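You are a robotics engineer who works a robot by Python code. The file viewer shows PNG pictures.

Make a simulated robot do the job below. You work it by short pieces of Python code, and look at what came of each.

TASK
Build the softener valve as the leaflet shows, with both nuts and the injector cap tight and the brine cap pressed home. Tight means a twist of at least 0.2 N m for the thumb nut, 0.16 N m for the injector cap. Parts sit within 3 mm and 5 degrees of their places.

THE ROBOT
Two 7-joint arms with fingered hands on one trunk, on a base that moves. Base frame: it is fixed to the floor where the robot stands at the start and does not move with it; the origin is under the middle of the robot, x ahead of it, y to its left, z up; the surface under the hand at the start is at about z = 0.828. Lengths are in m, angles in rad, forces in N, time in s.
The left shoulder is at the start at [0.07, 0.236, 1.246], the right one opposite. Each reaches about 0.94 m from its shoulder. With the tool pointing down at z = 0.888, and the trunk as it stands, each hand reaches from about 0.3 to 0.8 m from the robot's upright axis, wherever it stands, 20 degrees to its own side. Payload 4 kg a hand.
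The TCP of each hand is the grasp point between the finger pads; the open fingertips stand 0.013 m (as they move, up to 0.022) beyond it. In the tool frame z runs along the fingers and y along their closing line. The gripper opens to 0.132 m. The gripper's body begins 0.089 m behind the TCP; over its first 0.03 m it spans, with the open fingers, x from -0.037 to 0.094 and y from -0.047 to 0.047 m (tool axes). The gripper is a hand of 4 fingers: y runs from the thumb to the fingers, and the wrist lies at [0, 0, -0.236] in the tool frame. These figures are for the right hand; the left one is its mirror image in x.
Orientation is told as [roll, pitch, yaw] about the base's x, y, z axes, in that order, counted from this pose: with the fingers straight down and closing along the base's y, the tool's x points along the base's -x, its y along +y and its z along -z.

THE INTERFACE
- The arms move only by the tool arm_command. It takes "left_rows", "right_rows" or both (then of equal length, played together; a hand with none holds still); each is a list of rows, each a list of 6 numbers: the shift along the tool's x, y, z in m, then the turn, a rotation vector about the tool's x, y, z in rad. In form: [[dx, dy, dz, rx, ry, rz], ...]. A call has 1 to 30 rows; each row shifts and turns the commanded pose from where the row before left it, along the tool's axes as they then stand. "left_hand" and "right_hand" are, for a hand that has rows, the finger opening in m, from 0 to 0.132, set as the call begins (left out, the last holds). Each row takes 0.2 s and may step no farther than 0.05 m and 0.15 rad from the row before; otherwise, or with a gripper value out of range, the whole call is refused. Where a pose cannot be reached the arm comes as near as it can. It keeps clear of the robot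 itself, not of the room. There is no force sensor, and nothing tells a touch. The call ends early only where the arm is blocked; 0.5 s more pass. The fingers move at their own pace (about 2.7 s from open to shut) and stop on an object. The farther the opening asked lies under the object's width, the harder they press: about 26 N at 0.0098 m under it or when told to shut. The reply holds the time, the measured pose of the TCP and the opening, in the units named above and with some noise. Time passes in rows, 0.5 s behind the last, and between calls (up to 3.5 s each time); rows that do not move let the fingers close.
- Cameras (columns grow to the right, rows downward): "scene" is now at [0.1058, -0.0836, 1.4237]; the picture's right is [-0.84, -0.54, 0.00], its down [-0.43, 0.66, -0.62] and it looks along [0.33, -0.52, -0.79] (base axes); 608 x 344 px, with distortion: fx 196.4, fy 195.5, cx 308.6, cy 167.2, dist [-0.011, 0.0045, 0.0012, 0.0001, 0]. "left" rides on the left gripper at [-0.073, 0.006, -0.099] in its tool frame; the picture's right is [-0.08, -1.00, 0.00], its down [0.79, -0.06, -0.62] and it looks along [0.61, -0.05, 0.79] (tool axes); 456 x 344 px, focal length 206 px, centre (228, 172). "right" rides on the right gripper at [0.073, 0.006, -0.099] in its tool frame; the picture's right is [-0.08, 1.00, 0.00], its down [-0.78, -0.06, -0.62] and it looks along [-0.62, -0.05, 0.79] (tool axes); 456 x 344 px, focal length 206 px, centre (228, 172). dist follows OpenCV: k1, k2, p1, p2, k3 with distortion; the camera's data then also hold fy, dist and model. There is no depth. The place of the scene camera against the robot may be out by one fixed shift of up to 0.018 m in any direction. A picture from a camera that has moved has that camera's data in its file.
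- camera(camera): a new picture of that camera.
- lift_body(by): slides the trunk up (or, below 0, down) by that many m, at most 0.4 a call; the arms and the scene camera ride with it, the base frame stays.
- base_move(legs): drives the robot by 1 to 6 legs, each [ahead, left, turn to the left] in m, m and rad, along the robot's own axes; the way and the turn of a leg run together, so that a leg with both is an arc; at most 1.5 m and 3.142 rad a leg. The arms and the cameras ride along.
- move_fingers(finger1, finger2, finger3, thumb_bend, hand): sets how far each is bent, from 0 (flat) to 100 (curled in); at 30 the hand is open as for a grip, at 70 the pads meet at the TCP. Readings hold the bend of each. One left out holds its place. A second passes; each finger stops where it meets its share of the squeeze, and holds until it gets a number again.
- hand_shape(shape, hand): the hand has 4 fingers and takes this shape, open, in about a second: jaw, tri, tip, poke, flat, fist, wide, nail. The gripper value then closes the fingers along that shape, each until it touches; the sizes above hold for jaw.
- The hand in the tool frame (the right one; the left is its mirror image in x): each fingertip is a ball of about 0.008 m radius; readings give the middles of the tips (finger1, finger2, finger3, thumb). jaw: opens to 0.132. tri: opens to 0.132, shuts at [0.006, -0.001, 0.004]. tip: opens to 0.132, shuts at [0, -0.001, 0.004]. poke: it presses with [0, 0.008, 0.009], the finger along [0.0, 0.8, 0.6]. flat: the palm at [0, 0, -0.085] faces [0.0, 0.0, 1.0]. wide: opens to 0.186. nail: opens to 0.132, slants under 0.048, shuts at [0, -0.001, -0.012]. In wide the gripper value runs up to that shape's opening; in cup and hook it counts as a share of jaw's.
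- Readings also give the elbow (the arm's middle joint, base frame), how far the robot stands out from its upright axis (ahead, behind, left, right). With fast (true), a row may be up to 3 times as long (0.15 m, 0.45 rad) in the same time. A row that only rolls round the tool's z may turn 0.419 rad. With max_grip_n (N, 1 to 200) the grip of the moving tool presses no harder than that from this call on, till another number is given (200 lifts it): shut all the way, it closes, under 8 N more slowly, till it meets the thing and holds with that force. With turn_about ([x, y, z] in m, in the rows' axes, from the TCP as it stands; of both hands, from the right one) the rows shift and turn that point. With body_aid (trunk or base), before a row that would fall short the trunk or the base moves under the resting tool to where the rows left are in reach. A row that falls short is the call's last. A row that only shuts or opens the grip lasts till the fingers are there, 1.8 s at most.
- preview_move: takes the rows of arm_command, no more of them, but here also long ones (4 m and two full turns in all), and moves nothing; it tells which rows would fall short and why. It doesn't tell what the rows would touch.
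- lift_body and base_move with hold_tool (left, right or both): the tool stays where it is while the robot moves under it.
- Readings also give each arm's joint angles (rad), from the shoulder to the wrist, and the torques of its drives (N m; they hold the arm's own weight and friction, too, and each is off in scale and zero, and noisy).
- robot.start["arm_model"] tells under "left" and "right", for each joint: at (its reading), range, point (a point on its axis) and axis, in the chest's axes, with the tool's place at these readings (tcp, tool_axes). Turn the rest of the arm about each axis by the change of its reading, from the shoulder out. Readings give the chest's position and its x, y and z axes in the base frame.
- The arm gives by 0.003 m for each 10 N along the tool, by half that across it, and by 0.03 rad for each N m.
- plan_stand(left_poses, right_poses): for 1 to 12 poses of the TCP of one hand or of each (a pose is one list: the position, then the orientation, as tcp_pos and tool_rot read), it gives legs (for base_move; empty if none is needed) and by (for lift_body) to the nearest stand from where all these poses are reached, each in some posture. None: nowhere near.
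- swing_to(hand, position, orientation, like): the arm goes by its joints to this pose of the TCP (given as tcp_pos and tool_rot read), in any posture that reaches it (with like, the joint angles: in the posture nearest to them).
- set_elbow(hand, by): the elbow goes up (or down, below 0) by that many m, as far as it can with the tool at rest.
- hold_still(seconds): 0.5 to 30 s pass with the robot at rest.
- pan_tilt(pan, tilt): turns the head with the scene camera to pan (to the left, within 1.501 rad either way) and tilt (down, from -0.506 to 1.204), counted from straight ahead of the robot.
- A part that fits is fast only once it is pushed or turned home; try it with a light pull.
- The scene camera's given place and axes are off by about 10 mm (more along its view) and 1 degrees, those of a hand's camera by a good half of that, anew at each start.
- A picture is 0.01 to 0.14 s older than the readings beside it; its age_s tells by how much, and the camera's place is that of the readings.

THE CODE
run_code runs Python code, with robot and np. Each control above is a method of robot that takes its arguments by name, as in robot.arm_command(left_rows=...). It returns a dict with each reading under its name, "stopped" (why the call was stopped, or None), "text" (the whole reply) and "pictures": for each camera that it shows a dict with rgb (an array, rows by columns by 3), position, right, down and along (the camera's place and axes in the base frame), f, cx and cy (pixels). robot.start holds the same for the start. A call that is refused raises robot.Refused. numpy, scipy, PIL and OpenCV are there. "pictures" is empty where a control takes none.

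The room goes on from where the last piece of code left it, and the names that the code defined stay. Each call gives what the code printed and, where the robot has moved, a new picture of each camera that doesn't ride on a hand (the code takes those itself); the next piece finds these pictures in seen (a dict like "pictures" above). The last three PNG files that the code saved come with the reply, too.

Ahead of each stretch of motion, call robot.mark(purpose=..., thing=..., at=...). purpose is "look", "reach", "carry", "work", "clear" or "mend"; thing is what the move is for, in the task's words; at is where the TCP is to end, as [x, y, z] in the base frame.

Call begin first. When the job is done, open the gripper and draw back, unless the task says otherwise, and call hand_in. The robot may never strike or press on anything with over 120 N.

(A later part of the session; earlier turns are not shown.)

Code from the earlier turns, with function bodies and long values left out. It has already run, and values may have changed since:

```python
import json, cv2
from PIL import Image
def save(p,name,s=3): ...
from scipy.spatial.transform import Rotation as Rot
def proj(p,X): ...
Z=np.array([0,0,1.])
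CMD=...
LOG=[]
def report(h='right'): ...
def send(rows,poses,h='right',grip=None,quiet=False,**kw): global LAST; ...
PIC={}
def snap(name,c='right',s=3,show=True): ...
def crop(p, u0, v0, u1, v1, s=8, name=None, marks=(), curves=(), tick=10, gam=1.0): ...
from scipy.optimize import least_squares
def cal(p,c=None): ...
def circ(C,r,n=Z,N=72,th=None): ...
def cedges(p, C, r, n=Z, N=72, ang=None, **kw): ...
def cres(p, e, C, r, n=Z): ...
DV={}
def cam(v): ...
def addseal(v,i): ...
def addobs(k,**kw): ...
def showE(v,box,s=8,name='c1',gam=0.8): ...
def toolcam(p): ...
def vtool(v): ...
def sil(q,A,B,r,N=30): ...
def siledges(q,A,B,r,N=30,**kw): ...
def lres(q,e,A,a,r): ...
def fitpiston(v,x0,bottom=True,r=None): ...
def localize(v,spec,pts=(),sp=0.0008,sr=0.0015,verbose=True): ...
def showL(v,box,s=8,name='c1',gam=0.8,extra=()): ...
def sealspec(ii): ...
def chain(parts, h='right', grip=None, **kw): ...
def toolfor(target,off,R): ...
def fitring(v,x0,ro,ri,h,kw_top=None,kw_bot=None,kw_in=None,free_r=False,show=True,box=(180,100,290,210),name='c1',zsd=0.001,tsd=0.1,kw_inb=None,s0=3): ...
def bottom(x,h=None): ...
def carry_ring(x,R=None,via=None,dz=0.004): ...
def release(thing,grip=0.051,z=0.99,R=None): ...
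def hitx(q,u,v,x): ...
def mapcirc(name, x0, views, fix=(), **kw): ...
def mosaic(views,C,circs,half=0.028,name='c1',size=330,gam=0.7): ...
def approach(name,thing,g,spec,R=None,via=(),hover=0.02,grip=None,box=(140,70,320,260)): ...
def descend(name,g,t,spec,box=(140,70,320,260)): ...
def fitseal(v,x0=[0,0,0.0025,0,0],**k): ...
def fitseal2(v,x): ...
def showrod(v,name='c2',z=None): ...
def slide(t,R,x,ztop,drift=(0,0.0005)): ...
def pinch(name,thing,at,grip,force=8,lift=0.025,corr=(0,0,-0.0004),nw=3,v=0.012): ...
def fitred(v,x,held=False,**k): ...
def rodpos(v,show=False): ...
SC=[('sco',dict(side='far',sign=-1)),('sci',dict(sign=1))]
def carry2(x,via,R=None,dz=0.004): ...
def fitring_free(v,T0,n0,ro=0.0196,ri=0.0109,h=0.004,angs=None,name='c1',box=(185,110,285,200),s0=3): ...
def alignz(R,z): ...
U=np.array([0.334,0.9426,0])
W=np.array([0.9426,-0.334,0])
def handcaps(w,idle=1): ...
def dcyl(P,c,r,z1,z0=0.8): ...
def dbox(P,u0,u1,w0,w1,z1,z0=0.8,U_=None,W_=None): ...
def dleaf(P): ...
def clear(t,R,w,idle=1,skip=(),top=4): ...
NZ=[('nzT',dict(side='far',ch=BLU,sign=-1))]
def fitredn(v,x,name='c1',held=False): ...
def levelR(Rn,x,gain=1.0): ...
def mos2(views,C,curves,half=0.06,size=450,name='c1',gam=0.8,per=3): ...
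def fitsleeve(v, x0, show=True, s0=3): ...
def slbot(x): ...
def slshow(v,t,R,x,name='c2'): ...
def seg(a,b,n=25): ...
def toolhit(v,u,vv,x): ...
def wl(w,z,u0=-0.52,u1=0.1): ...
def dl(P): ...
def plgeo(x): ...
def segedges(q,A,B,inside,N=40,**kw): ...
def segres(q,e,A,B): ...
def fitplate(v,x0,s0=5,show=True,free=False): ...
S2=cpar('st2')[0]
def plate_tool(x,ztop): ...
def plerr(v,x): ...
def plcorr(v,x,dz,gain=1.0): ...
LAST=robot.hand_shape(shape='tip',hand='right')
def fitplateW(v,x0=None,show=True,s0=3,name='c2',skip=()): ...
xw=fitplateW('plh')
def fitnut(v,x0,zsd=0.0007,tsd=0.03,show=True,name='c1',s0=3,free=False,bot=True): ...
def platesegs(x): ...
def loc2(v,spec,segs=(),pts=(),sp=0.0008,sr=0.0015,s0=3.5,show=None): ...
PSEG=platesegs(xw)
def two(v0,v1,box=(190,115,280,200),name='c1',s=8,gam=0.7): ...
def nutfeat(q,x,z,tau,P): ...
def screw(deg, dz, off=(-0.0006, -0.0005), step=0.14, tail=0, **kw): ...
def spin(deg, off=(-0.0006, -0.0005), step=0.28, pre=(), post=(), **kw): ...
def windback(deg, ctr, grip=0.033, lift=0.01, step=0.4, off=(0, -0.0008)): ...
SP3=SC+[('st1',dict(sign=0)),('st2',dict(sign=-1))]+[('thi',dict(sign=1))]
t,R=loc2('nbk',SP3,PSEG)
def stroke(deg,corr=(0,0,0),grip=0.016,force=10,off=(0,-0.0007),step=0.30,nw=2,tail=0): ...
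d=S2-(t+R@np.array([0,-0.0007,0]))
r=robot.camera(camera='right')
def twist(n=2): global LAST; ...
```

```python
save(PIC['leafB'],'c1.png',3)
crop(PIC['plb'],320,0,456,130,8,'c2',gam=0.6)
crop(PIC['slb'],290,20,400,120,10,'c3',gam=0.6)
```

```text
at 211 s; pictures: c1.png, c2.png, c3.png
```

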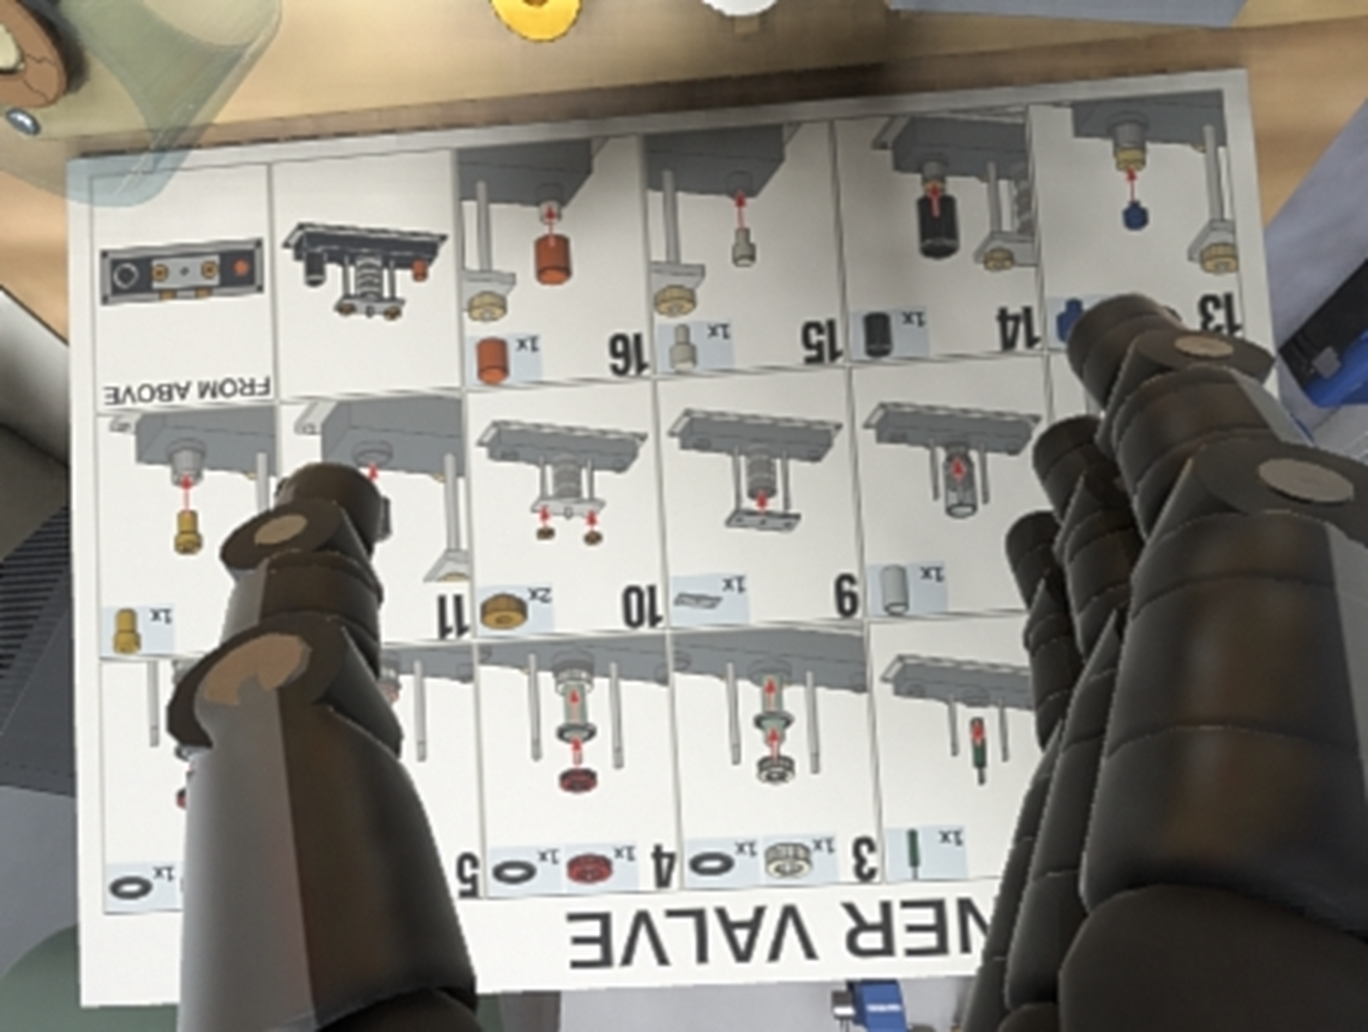

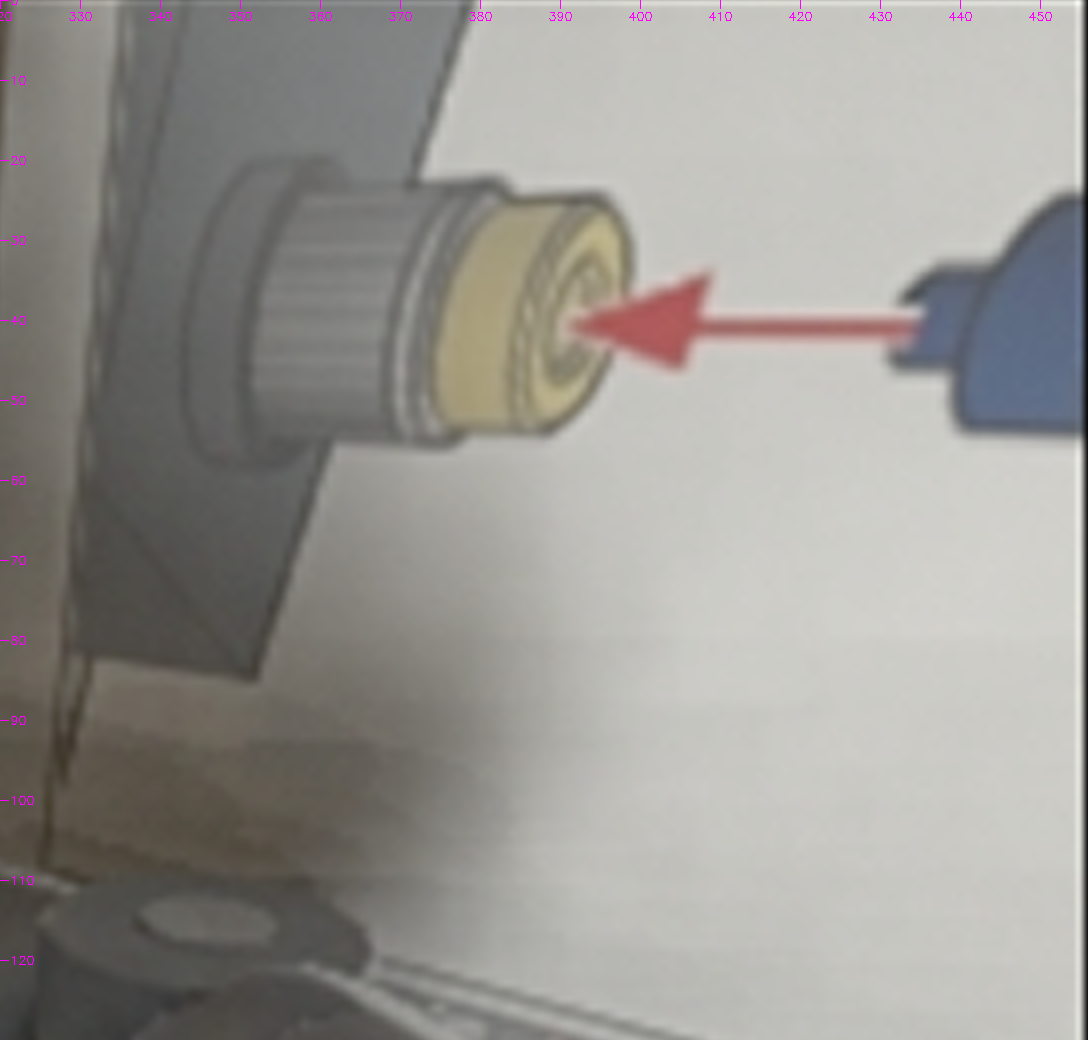

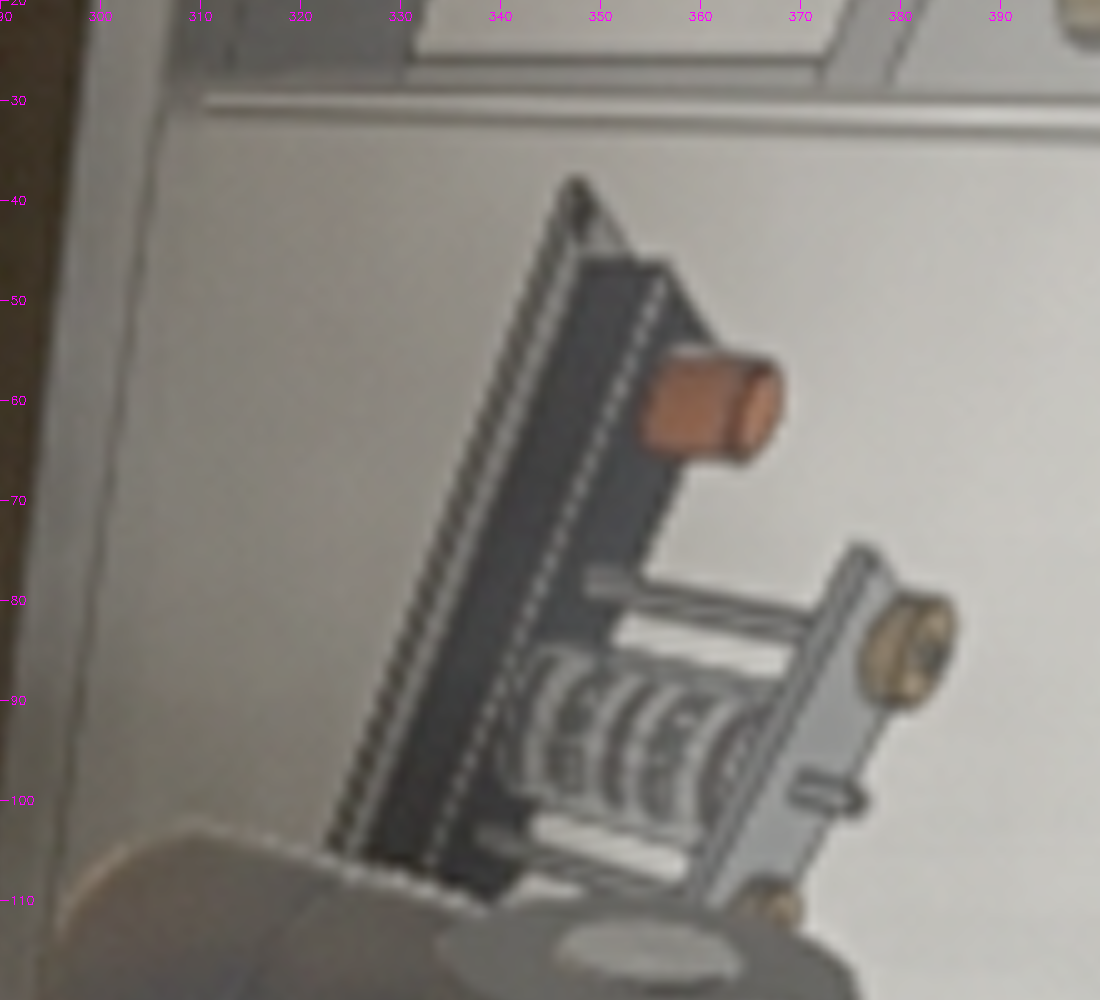

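```python
def leafpt(u,s):
    dz=s*0.8655;w=0.3731+0.0111*u-0.5787*dz;return u[...,None]*U+w[...,None]*W+(0.826+dz)[...,None]*Z
def rect(v,u0,u1,s0,s1,res=0.00012):
    uu,ss=np.meshgrid(np.arange(u0,u1,res),np.arange(s1,s0,-res));X=leafpt(uu,ss);q=cam(v) if v in DV else cal(PIC[v]);uv=proj(q,X.reshape(-1,3)).reshape(*uu.shape,2).astype(np.float32)
    return cv2.remap(PIC[v]['rgb'],uv[...,0],uv[...,1],cv2.INTER_CUBIC)
best=[]
for name,(u,s) in {'p16':(-0.195,0.058),'p15':(-0.26,0.062),'p13':(-0.445,0.06)}.items():
    X=leafpt(np.array(u),np.array(s));L=[]
    for v in PIC:
        if PIC[v].get('tcp') is None or v in('l0','p1l'): continue
        q=cam(v) if v in DV else cal(PIC[v]);d=(X-q['position'])@q['along']
        if d>0.02:
            uv=proj(q,X)
            if 5<uv[0]<450 and 5<uv[1]<340:
                a=np.linalg.norm(proj(q,leafpt(np.array(u+0.001),np.array(s)))-uv);b=np.linalg.norm(proj(q,leafpt(np.array(u),np.array(s+0.001)))-uv);L.append((round(min(a,b),2),v,np.round(uv)))
    L.sort(key=lambda x:-x[0]);print(name,L[:6]);best.append(np.hstack([rect(v,u-0.02,u+0.02,s-0.025,s+0.02) for _,v,_ in L[:5]]))
w=min(b.shape[1] for b in best);im=np.vstack([b[:,:w] for b in best]);Image.fromarray((255*(im/255.)**0.7).astype(np.uint8)).save('c1.png')
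```

```text
p16 [(np.float64(2.26), 'slb', array([392.,  18.])), (np.float64(1.68), 'sla', array([369.,  13.])), (np.float64(1.53), 'nbb', array([173., 281.])), (np.float64(1.45), 'slc', array([350.,  19.])), (np.float64(1.33), 'nba', array([188., 252.])), (np.float64(1.29), 'nbc', array([181., 244.]))]
p15 [(np.float64(1.54), 'nbb', array([273., 288.])), (np.float64(1.35), 'w2b', array([204., 284.])), (np.float64(1.35), 'nba', array([275., 257.])), (np.float64(1.29), 'nbc', array([265., 250.])), (np.float64(1.24), 'r1b', array([400., 298.])), (np.float64(1.24), 'w2a', array([206., 262.]))]
p13 [(np.float64(1.37), 'w2c', array([439., 231.])), (np.float64(1.26), 's1b', array([441., 320.])), (np.float64(1.15), 's1a', array([427., 292.])), (np.float64(1.09), 's1c', array([416., 286.])), (np.float64(0.96), 'leafB', array([398.,  81.])), (np.float64(0.96), 'tip0', array([398.,  81.]))]
at 211 s; pictures: c1.png
```

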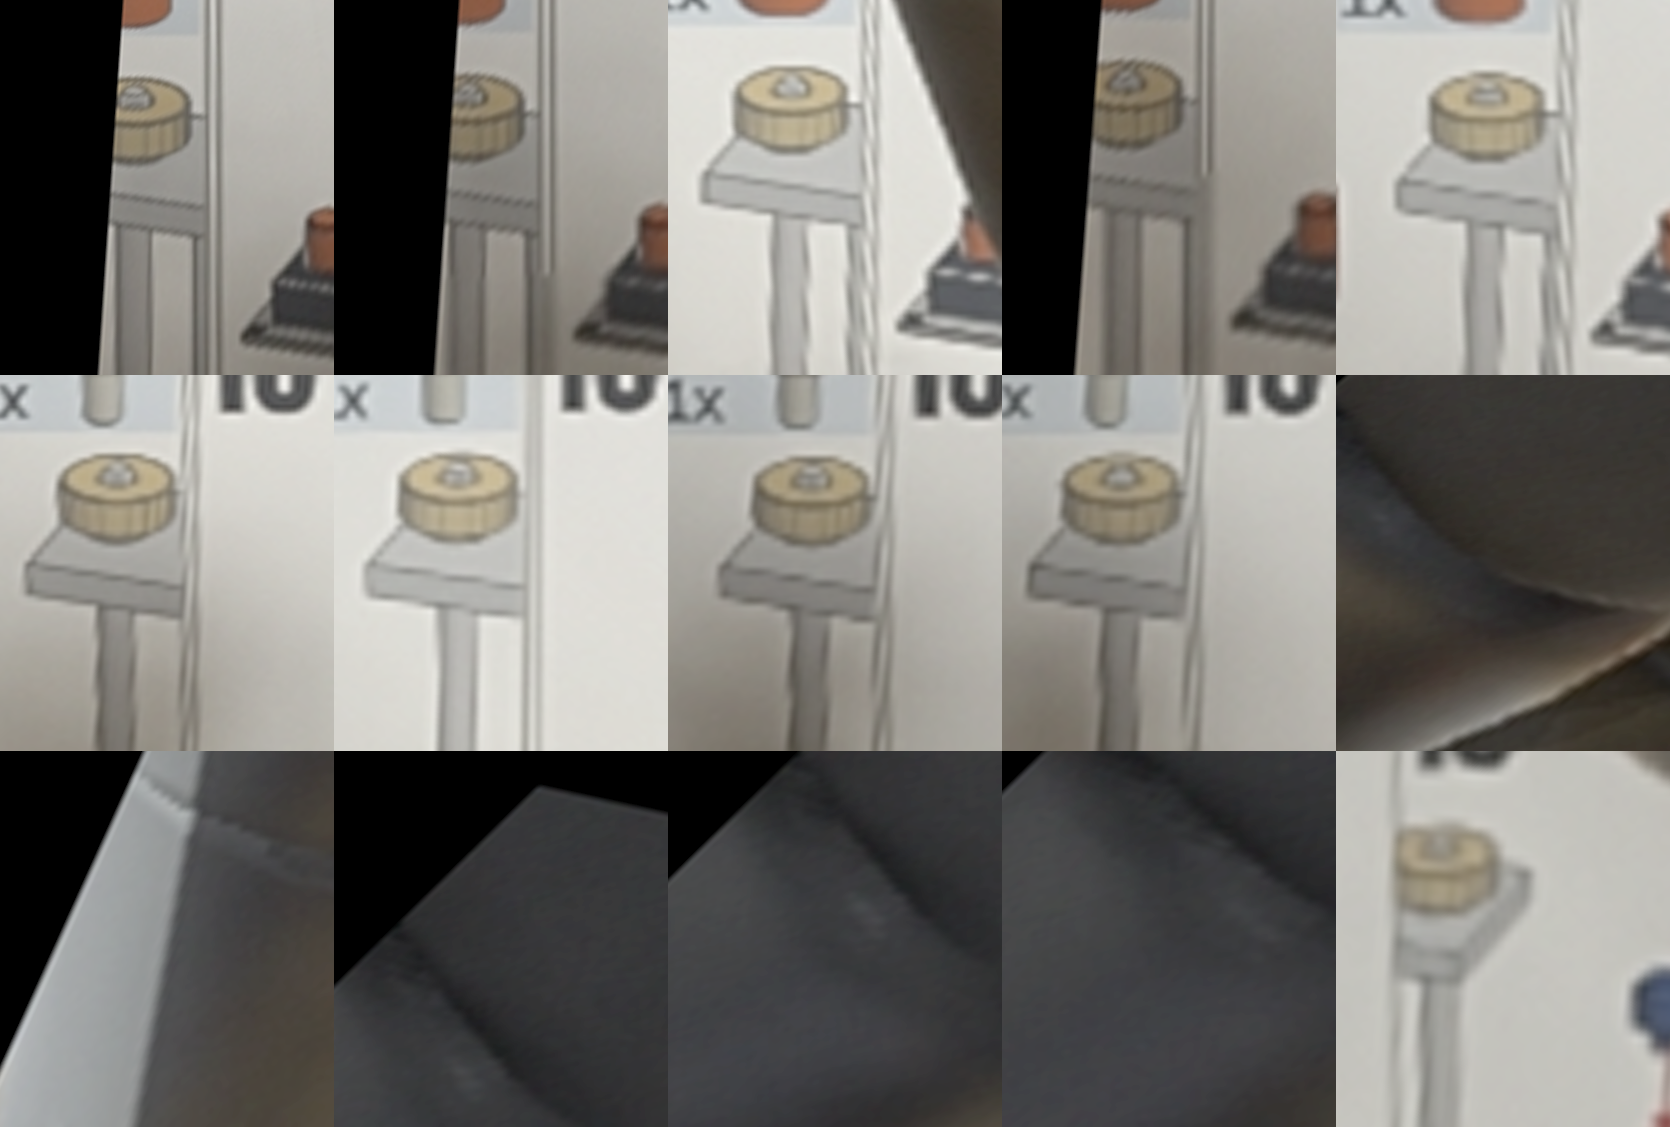

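```python
ctr=np.array([0.4918,-0.5341,0.9618])
windback(272,ctr)
snap('nbm',show=False)
t,R=loc2('nbm',SP3,PSEG);print('stud in tool',np.round(R.T@(S2-t)*1e3,1))
two('nbk','nbm',box=(190,120,280,195),s=9,gam=0.6)
def nutz(v,S,z0,show=False):
    # nut top height and stud-top height, both on the stud's axis, from one picture
    q=cam(v);x=np.r_[S[:2],z0];zs=S[2]
    for it in range(3):
        s=[2.5,1.5,1.2][it];kw=dict(search=s,ch=[0.5,0.5,-1],minstr=3)
        E0=cedges(q,x,0.0134,ang=(25,155),sign=-1,**kw);E1=cedges(q,x-Z*0.0095,0.0134,ang=(205,335),sign=-1,**kw);E2=cedges(q,np.r_[x[:2],zs],0.003,search=1.2,sign=-1,ang=(-20,200))
        r=least_squares(lambda y:np.r_[cres(q,E0,y,0.0134),cres(q,E1,y-Z*0.0095,0.0134),cres(q,E2,np.r_[y[:2],zs],0.003)],x,loss='cauchy',f_scale=0.3,x_scale=0.001);x=r.x
    print(v,'stud stands out mm',round((zs-x[2])*1e3,2),'xy off',np.round((x[:2]-S[:2])*1e3,1),len(E0),len(E1),len(E2));return x
for v in['nbh','nbk','nbm']: nutz(v,S2,0.965)
xw2=fitplateW('nbm',xw);xw1=fitplateW('nbk',xw,show=False)
```

```text
t 215.6 stop None tcp [ 0.4911 -0.5333  0.964 ] rpy [ -0.2  -0.1 132.2] err mm [-0.7  0.8  2.2] rot err [ 0.2  -0.05  0.18] w 0.0329
   q [-0.595, 2.339, -0.026, 1.651, -0.749, 0.553, -1.74] tau [14.57, 11.01, 5.34, -4.86, -0.07, -0.03, -0.11] elbow [0.2311, -0.4875, 1.4296] bend [5.0, 60.0, 1.0, 60.0]
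nbm DV [ 1.3  0.   0.9 -1.8  0.9  0. ] tool [ 0.4929 -0.5336  0.9636] [  0.02  -0.03 132.21] vs cmd mm [1.1 0.5 1.8] [('sco', 34, 0.1), ('sci', 72, 0.2), ('st1', 47, 0.3), ('st2', 68, 0.12), ('thi', 72, 0.1)] [(35, 0.3), (38, 0.31), (27, 0.5), (40, 0.19)]
stud in tool [-0.2 -0.7 -1.5]
nbh stud stands out mm -0.5 xy off [-0.2  0.3] 28 25 43
nbk stud stands out mm 0.7 xy off [-0.1  0.2] 29 24 43
nbm stud stands out mm 1.41 xy off [-0.1  0.2] 29 26 43
nbm plate [ 0.4787 -0.5727  0.9476] tilt about U,W,z deg [ 0.74  0.5  -0.48] [34, 36, 26, 40] 0.19
nbk plate [ 0.4786 -0.5727  0.9474] tilt about U,W,z deg [ 0.66  0.51 -0.49] [33, 37, 23, 40] 0.13
at 216 s; pictures: scene, c1.png, c2.png
```

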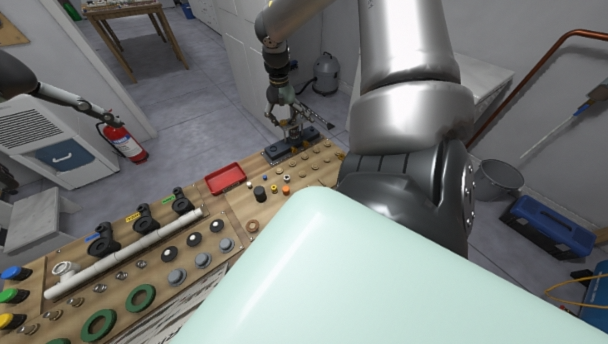

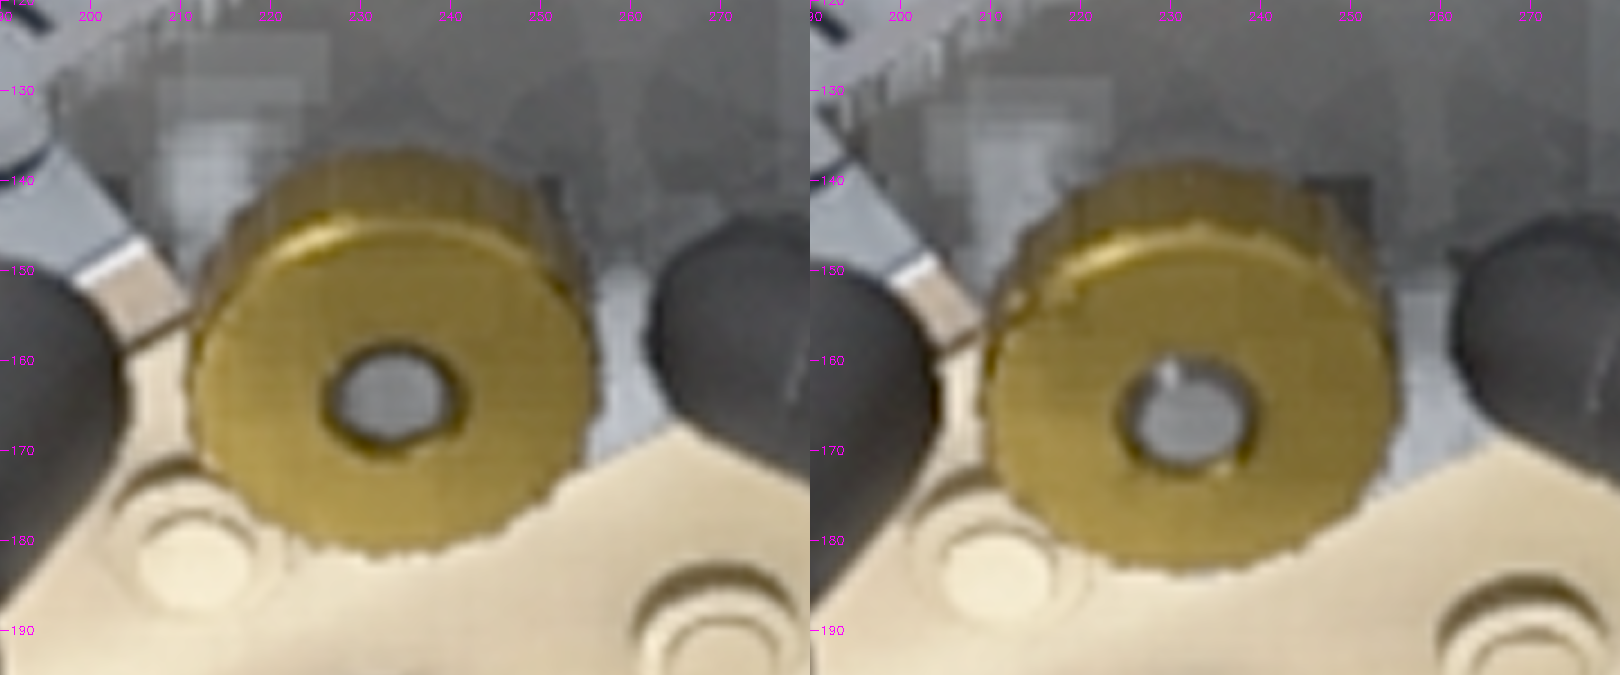

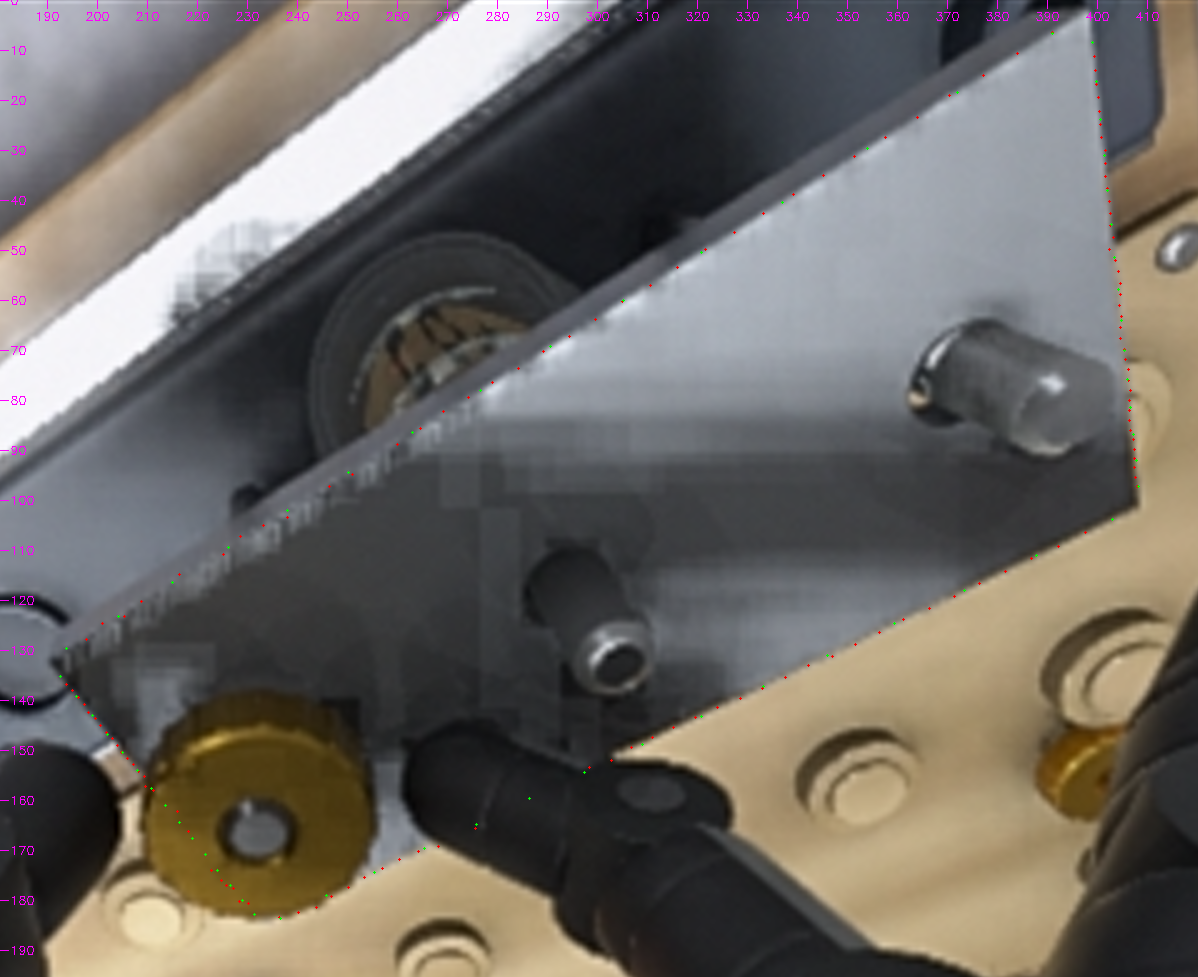

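```python
d=S2-(t+R@np.array([0,-0.0007,0]));print(d)
stroke(30,corr=[d[0]*0.7,d[1]*0.7,-0.0005],grip=0.012,force=18,step=0.14,nw=3)
print(LAST['right_fingertips'])
snap('nbn',show=False)
twist(1)
two('nbm','nbn',box=(190,120,280,195),s=9,gam=0.6)
```

```text
[-0.0001  0.0001  0.0015]
t 218.3 stop None tcp [ 0.4913 -0.5326  0.9633] rpy [ -0.1  -0.2 102.1] err mm [-0.3  1.1  2. ] rot err [ 0.19 -0.08  0.1 ] w 0.0226
   q [-0.606, 2.274, 0.059, 1.637, -0.857, 0.517, -1.269] tau [14.59, 11.41, 6.36, -5.16, -0.6, 0.11, -0.11] elbow [0.2226, -0.4997, 1.4116] bend [26.0, 65.0, 25.0, 63.0]
[[0.0225, 0.0782, 0.0043], [-0.0008, 0.0177, 0.0056], [-0.0229, 0.0796, 0.0037], [-0.0003, -0.0204, 0.0035]]
twist [-0.    0.02] mean 0.009
at 219 s; pictures: scene, c1.png
```

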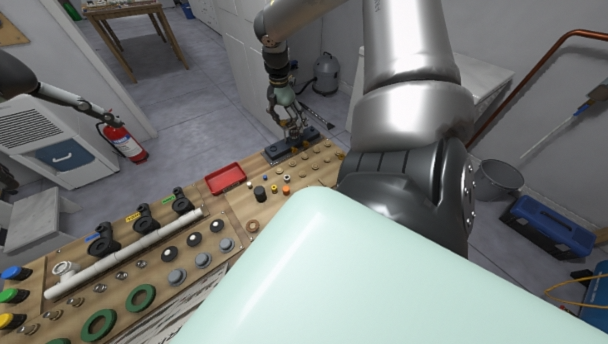

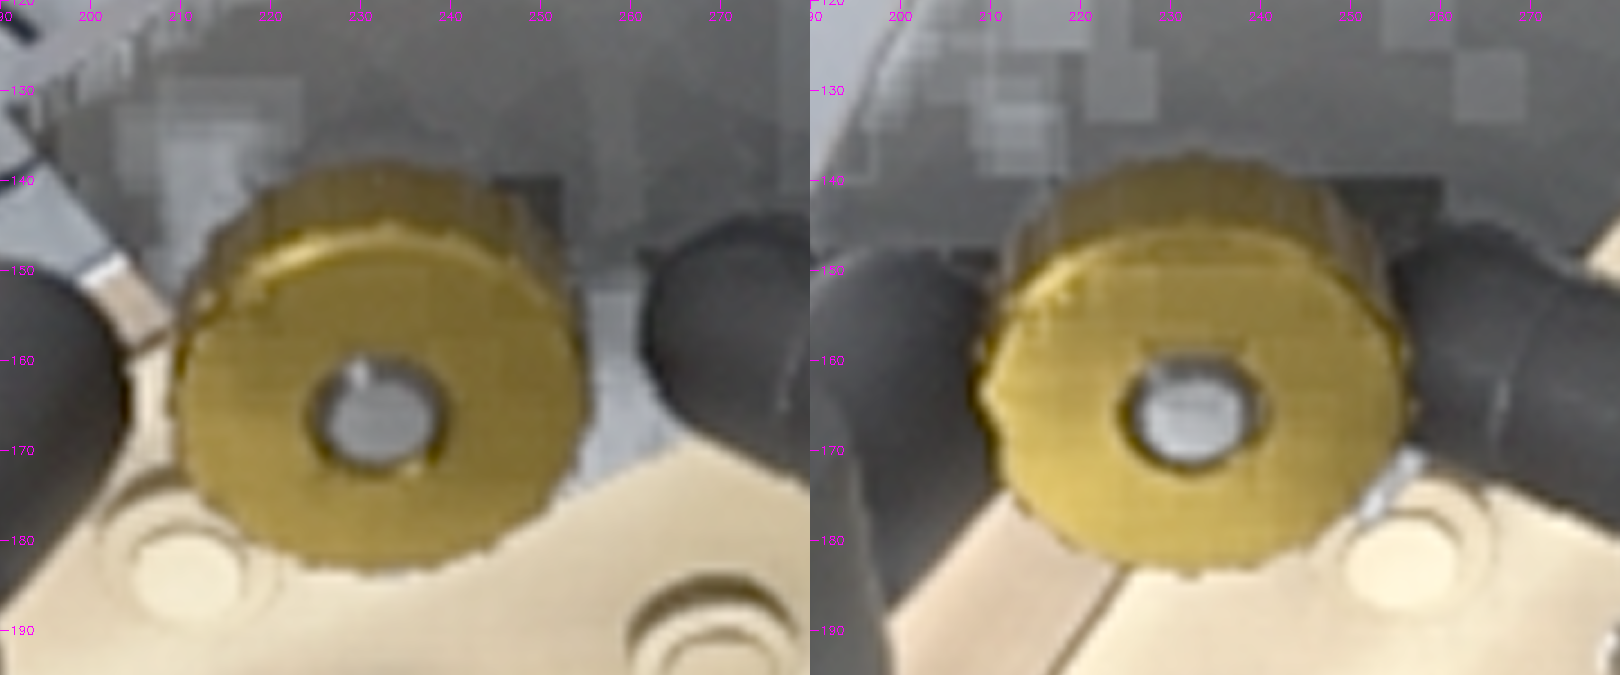

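```python
for k in range(2):
    spin(121,off=(0,-0.0007),step=0.27)
    tw=LAST['right_joint torques'][6]+0.109;print('twist',tw)
    if tw>0.15: break
snap('nbo',show=False);print(LAST['right_fingertips'])
two('nbl','nbo',box=(190,110,280,195),s=9,gam=0.6)
```

```text
t 221.0 stop None tcp [ 0.4938 -0.5355  0.9635] rpy [ -0.1  -0.2 -19. ] err mm [ 1.3 -2.6  2.2] rot err [-0.13 -0.2  -0.02] w 0.0225
   q [-0.724, 2.082, 0.407, 1.576, -1.176, 0.365, 0.698] tau [12.6, 11.34, 7.57, -2.11, -0.47, 0.75, -0.02] elbow [0.2105, -0.5321, 1.3643] bend [26.0, 65.0, 25.0, 63.0]
twist 0.089
t 223.1 stop None tcp [ 0.4916 -0.5353  0.9634] rpy [   0.1    0.2 -140.2] err mm [-1.1 -1.2  2.1] rot err [ 0.1  -0.21 -0.2 ] w 0.0225
   q [-0.777, 2.03, 0.522, 1.56, -1.258, 0.321, 2.772] tau [14.68, 11.81, 9.67, -1.78, 0.55, 0.41, -0.02] elbow [0.2079, -0.5397, 1.3476] bend [26.0, 64.0, 25.0, 63.0]
twist 0.089
[[0.0225, 0.0782, 0.0043], [0.0, 0.0176, 0.005], [-0.0229, 0.0796, 0.0037], [-0.0003, -0.0204, 0.0035]]
at 223 s; pictures: scene, c1.png
```

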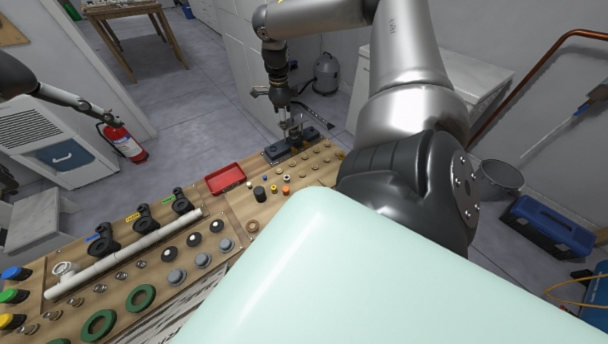

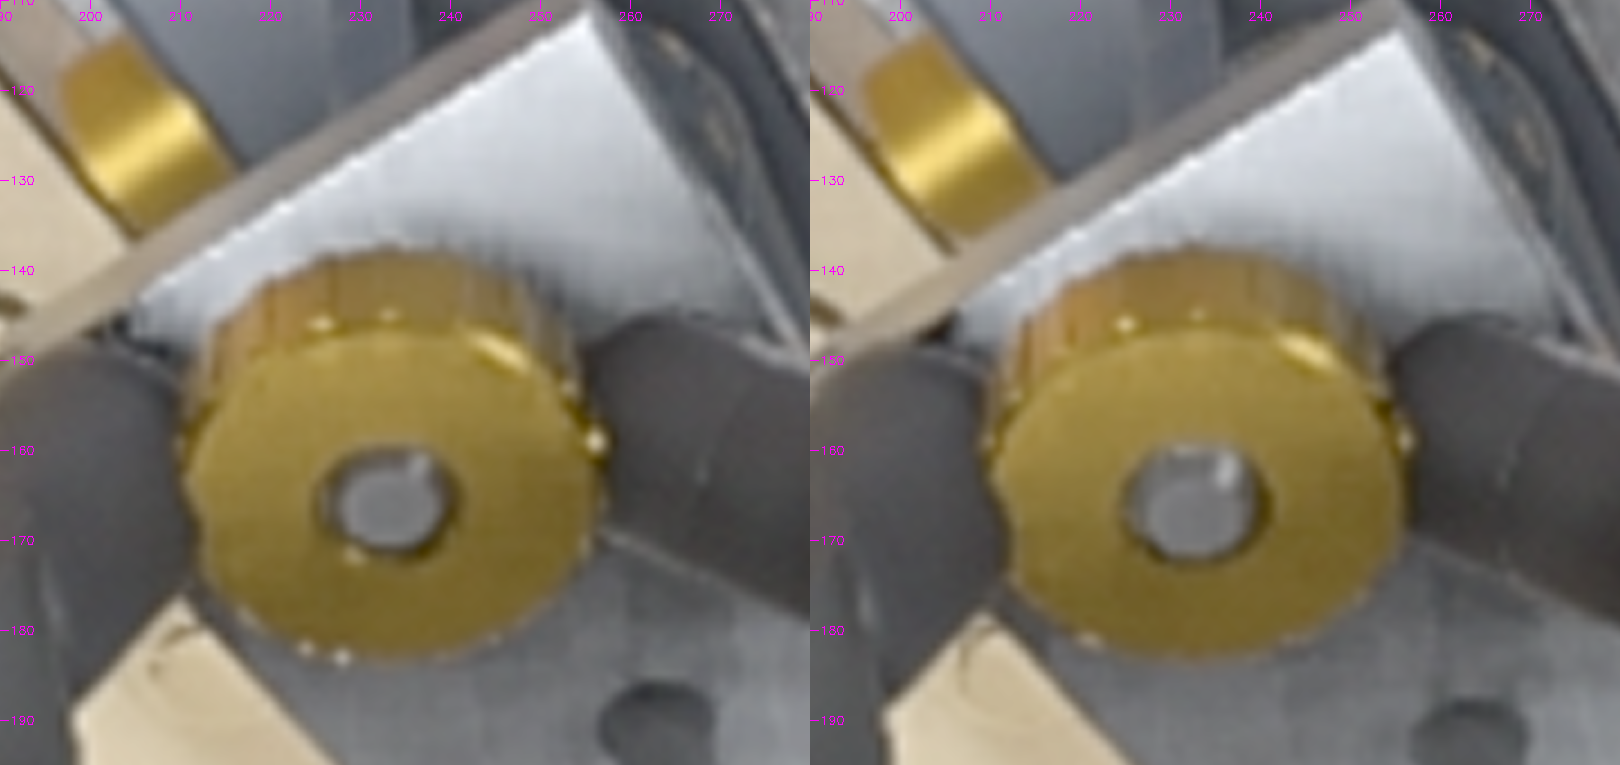

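```python
ctr=np.array([0.4916,-0.5340,0.9612])
windback(272,ctr)
snap('nbp',show=False)
t,R=loc2('nbp',SP3,PSEG);print('stud in tool',np.round(R.T@(S2-t)*1e3,1))
two('nbm','nbp',box=(190,120,280,195),s=9,gam=0.6)
nutz('nbp',S2,0.963)
xw2=fitplateW('nbp',xw,show=False)
```

```text
t 227.8 stop None tcp [ 0.4909 -0.5338  0.9637] rpy [  0.    0.  132.1] err mm [-0.7  0.2  2.5] rot err [0.   0.   0.07] w 0.0317
   q [-0.595, 2.361, -0.056, 1.656, -0.709, 0.562, -1.719] tau [12.71, 10.83, 5.07, -4.69, -0.11, 0.2, -0.08] elbow [0.231, -0.4819, 1.4303] bend [0.0, 61.0, 1.0, 60.0]
nbp DV [ 0.2  0.9  0.7 -0.4  0.1  1.9] tool [ 0.492  -0.5329  0.9627] [  0.06  -0.06 132.2 ] vs cmd mm [0.4 1.1 1.5] [('sco', 34, 0.25), ('sci', 72, 0.3), ('st1', 56, 0.74), ('st2', 65, 0.29), ('thi', 72, 0.1)] [(34, 0.3), (39, 0.2), (17, 0.71), (39, 0.51)]
stud in tool [ 1.  -0.9 -2.4]
nbp stud stands out mm 2.69 xy off [ 0.1 -0.1] 29 11 42
nbp plate [ 0.4781 -0.5731  0.9467] tilt about U,W,z deg [ 0.51  0.23 -0.48] [34, 38, 28, 40] 0.19
at 228 s; pictures: scene, c1.png
```

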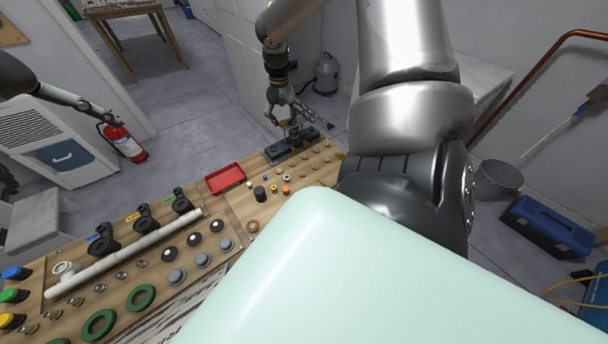

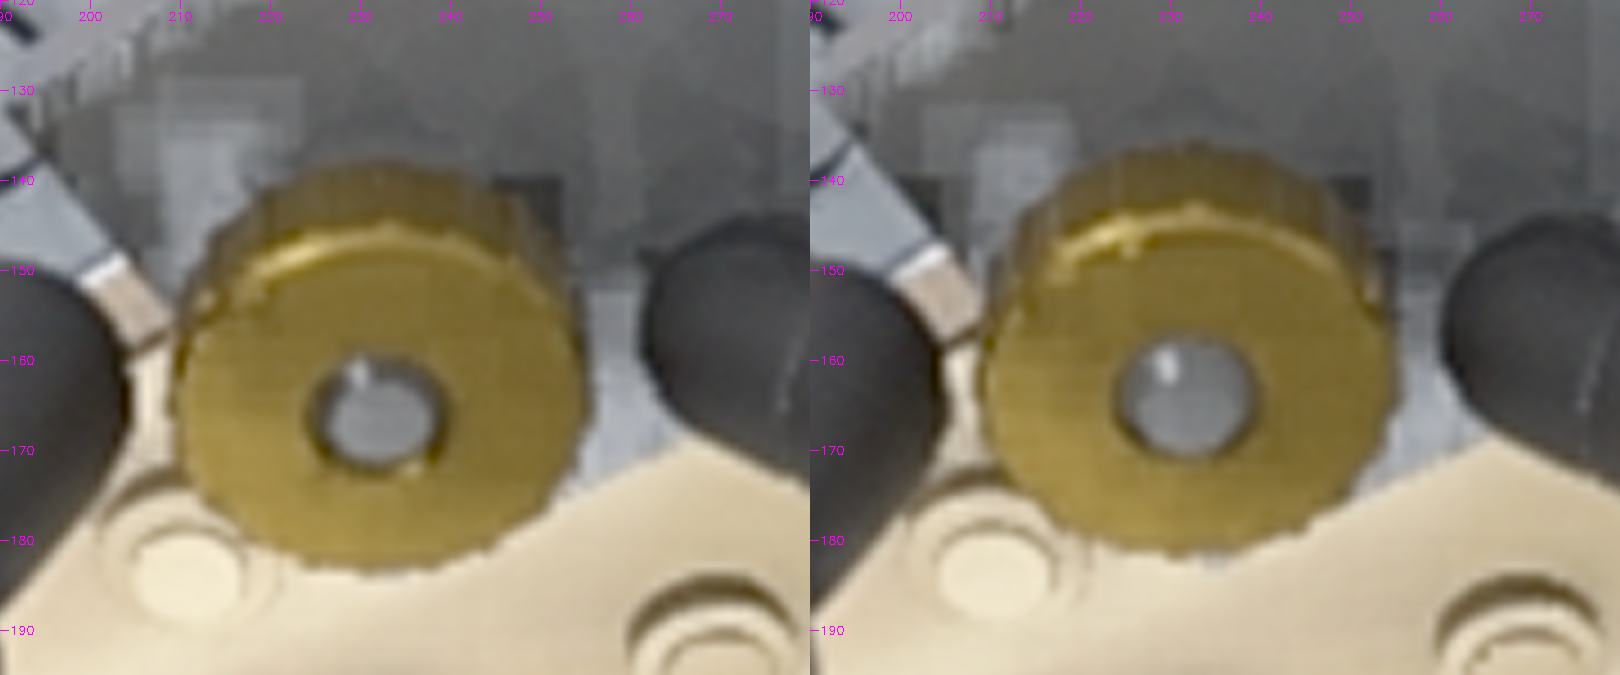

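```python
d=S2-(t+R@np.array([0,-0.0007,0]));print(d)
stroke(68,corr=[d[0]*0.7,d[1]*0.7,-0.0006],grip=0.012,force=18,step=0.24,nw=3)
tw=LAST['right_joint torques'][6]+0.109;print('twist',tw);k=1
while tw<0.16 and k<4:
    spin(68,off=(0,-0.0007),step=0.24);k+=1
    tw=LAST['right_joint torques'][6]+0.109;print('twist',tw)
snap('nbq',show=False);print(LAST['right_fingertips'],k)
two('nbo','nbq',box=(190,110,280,195),s=9,gam=0.6)
```

```text
[ 0.0008 -0.0006  0.0024]
t 230.9 stop None tcp [ 0.4993 -0.5209  0.9638] rpy [ 0.  -1.  64.7] err mm [ 7.3 12.7  3.2] rot err [ 0.88 -0.42  0.74] w 0.0144
   q [-0.63, 2.22, 0.154, 1.625, -0.937, 0.489, -0.646] tau [13.12, 9.54, -4.11, -11.19, -6.71, -4.09, -0.08] elbow [0.2207, -0.5098, 1.4001] bend [15.0, 70.0, 19.0, 66.0]
twist 0.028999999999999998
t 232.5 stop None tcp [ 0.5026 -0.5339  0.9649] rpy [ 0.2 -1.4 -4.1] err mm [ 9.9 -0.7  4.3] rot err [ 0.13 -1.44 -0.07] w 0.015
   q [-0.681, 2.115, 0.332, 1.583, -1.108, 0.396, 0.457] tau [7.59, 7.31, 0.83, 1.52, -6.17, 2.33, -0.1] elbow [0.2121, -0.5293, 1.3752] bend [15.0, 67.0, 15.0, 65.0]
twist 0.008999999999999994
t 234.1 stop None tcp [ 0.495  -0.546   0.9637] rpy [  0.4  -0.5 -72.5] err mm [  1.7 -12.3   3.1] rot err [-0.37 -0.54 -0.48] w 0.0158
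   q [-0.747, 2.056, 0.466, 1.55, -1.225, 0.34, 1.592] tau [10.28, 11.66, 10.45, 7.42, 0.23, 6.29, -0.07] elbow [0.2118, -0.5386, 1.3563] bend [15.0, 67.0, 15.0, 65.0]
twist 0.03899999999999999
t 235.7 stop None tcp [ 0.4829 -0.5427  0.9627] rpy [  -0.1   -0.9 -140.7] err mm [-10.2  -8.2   2.1] rot err [-0.46  0.73 -0.66] w 0.0165
   q [-0.792, 2.026, 0.545, 1.545, -1.297, 0.316, 2.758] tau [16.39, 14.97, 16.46, 0.6, 6.81, 2.43, -0.1] elbow [0.205, -0.5371, 1.3402] bend [15.0, 67.0, 15.0, 65.0]
twist 0.008999999999999994
[[0.023, 0.089, -0.0017], [0.0006, 0.0144, 0.004], [-0.0227, 0.0876, -0.0008], [0.0004, -0.0155, 0.0034]] 4
at 236 s; pictures: scene, c1.png
```

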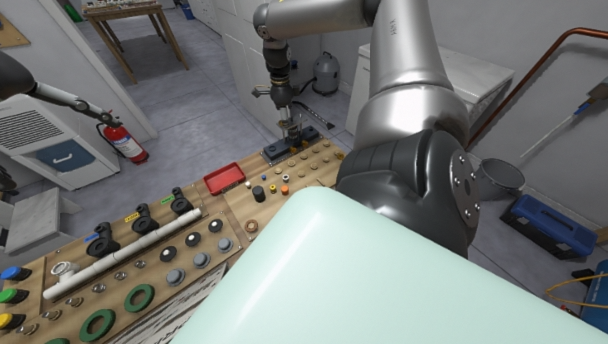

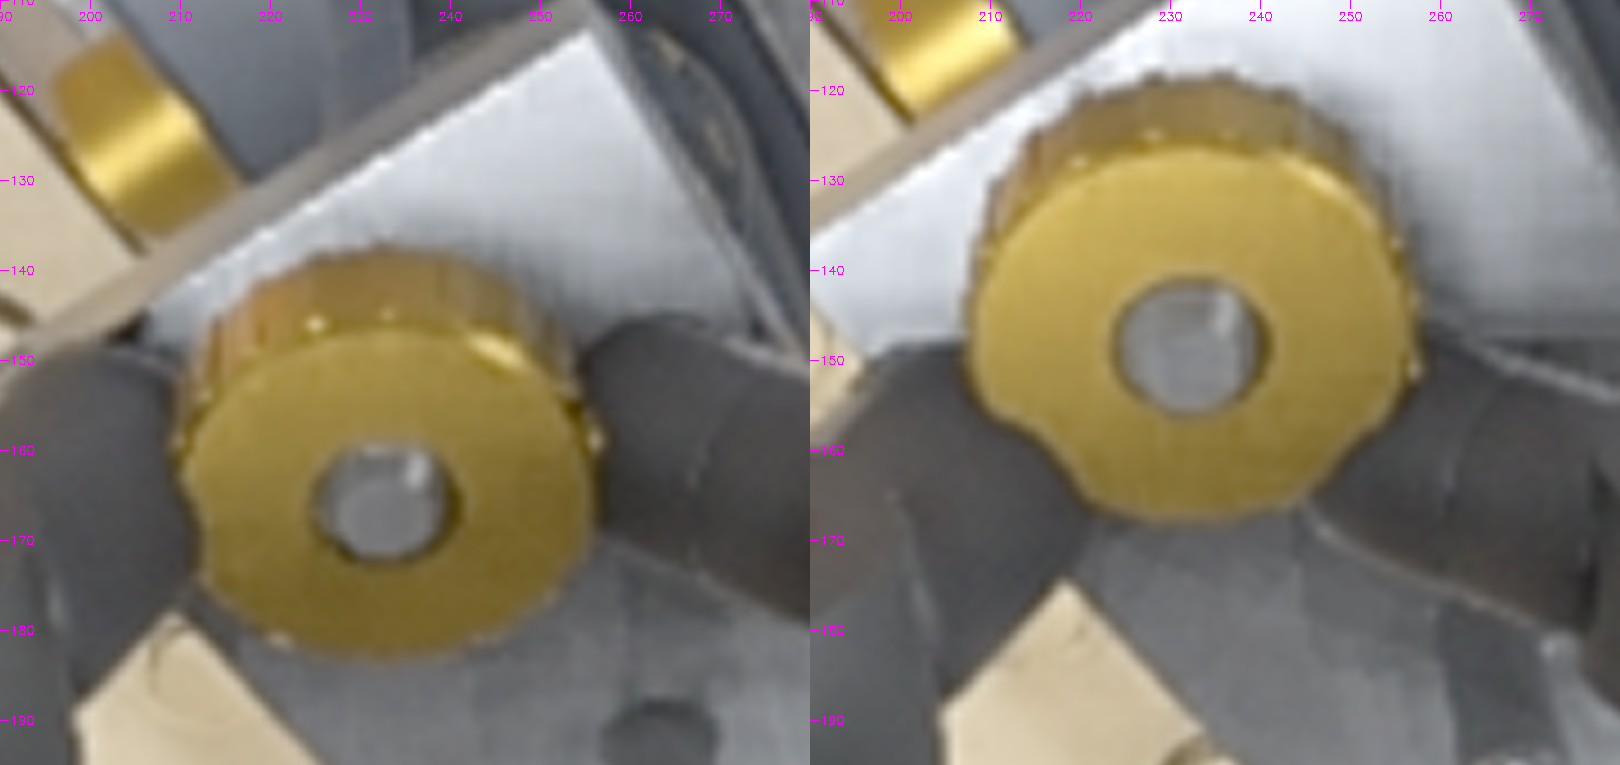

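```python
SP4=SC+[('st2',dict(sign=-1,ang=(-20,200)))]+NZ+[('e5',dict(side='near',sign=-1)),('e4',dict(side='near',sign=-1))]
for v in['nbj','nbl','nbo','nbq']:
    loc2(v,SP4,PSEG[1:3],s0=4);nutz(v,S2,0.963 if v!='nbj' else 0.965)
def nutz2(v,S,z0):
    q=cam(v);x=np.r_[S[:2],z0];zs=S[2]
    for it in range(3):
        s=[2.5,1.5,1.2][it];kw=dict(search=s,ch=[0.5,0.5,-1],minstr=3)
        E0=cedges(q,x,0.0134,ang=(70,110),sign=-1,N=200,**kw);E1=cedges(q,x-Z*0.0095,0.0134,ang=(205,335),sign=-1,**kw);E2=cedges(q,np.r_[x[:2],zs],0.003,search=1.2,sign=-1,ang=(20,160))
        r=least_squares(lambda y:np.r_[cres(q,E0,y,0.0134),cres(q,E1,y-Z*0.0095,0.0134),cres(q,E2,np.r_[y[:2],zs],0.003)],x,loss='cauchy',f_scale=0.3,x_scale=0.001);x=r.x
    print(v,'stands out',round((zs-x[2])*1e3,2))
    c=proj(q,x);return crop(PIC[v],c[0]-30,c[1]-32,c[0]+30,c[1]+26,7,gam=0.6,curves=[np.r_[E0,E1,E2],proj(q,circ(np.r_[x[:2],zs],0.003,N=24))])[:400,:415]
Image.fromarray(np.hstack([nutz2(v,S2,0.963) for v in['nbj','nbl','nbo','nbq']])).save('c1.png')
save(PIC['nbq'],'nbq.png',3)
```

```text
nbj DV [-0.9  0.2 -2.6  2.7  6.5 10.7] tool [ 0.4925 -0.5337  0.9627] [  -0.51   -0.13 -139.82] vs cmd mm [-0.6  0.8  2.1] [('sco', 33, 0.27), ('sci', 72, 0.18), ('st2', 43, 0.22), ('nzT', 26, 0.69), ('e5', 34, 0.39), ('e4', 25, 0.85)] [(13, 0.29), (4, 1.24)]
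nbj stud stands out mm 0.49 xy off [-0.3 -0.1] 28 7 43
nbl DV [-0.9 -0.4 -2.7  2.3  9.1 13.3] tool [ 0.4914 -0.5347  0.9608] [  -0.49   -0.4  -139.75] vs cmd mm [-1.7 -0.2  0.2] [('sco', 33, 0.2), ('sci', 72, 0.2), ('st2', 43, 0.25), ('nzT', 21, 0.77), ('e5', 34, 0.39), ('e4', 25, 0.71)] [(14, 0.47)]
nbl stud stands out mm 1.13 xy off [-0.3 -0.2] 28 5 43
nbo DV [-0.2  0.9 -2.2  0.   8.2 13.8] tool [ 0.4912 -0.5351  0.9608] [  -0.16   -0.13 -139.43] vs cmd mm [-1.9 -0.6  0.2] [('sco', 33, 0.2), ('sci', 72, 0.2), ('st2', 24, 0.84), ('nzT', 20, 0.3), ('e5', 34, 0.58), ('e4', 26, 0.65)] [(19, 0.59), (39, 0.25)]
nbo stud stands out mm 1.92 xy off [-1.3 -0.8] 29 21 43
nbq DV [-0.5  0.8 -1.3  2.4  7.8  8.3] tool [ 0.4831 -0.5415  0.9602] [  -0.63   -1.12 -140.19] vs cmd mm [-10.   -7.   -0.4] [('sco', 34, 0.2), ('sci', 72, 0.19), ('st2', 39, 0.3), ('e5', 34, 0.5), ('e4', 28, 0.8)] [(24, 0.59), (32, 0.3)]
nbq stud stands out mm 2.9 xy off [-0.2 -0.1] 21 3 39
nbj stands out 0.43
nbl stands out 1.01
nbo stands out 1.96
nbq stands out 2.85
at 236 s; pictures: c1.png, nbq.png
```

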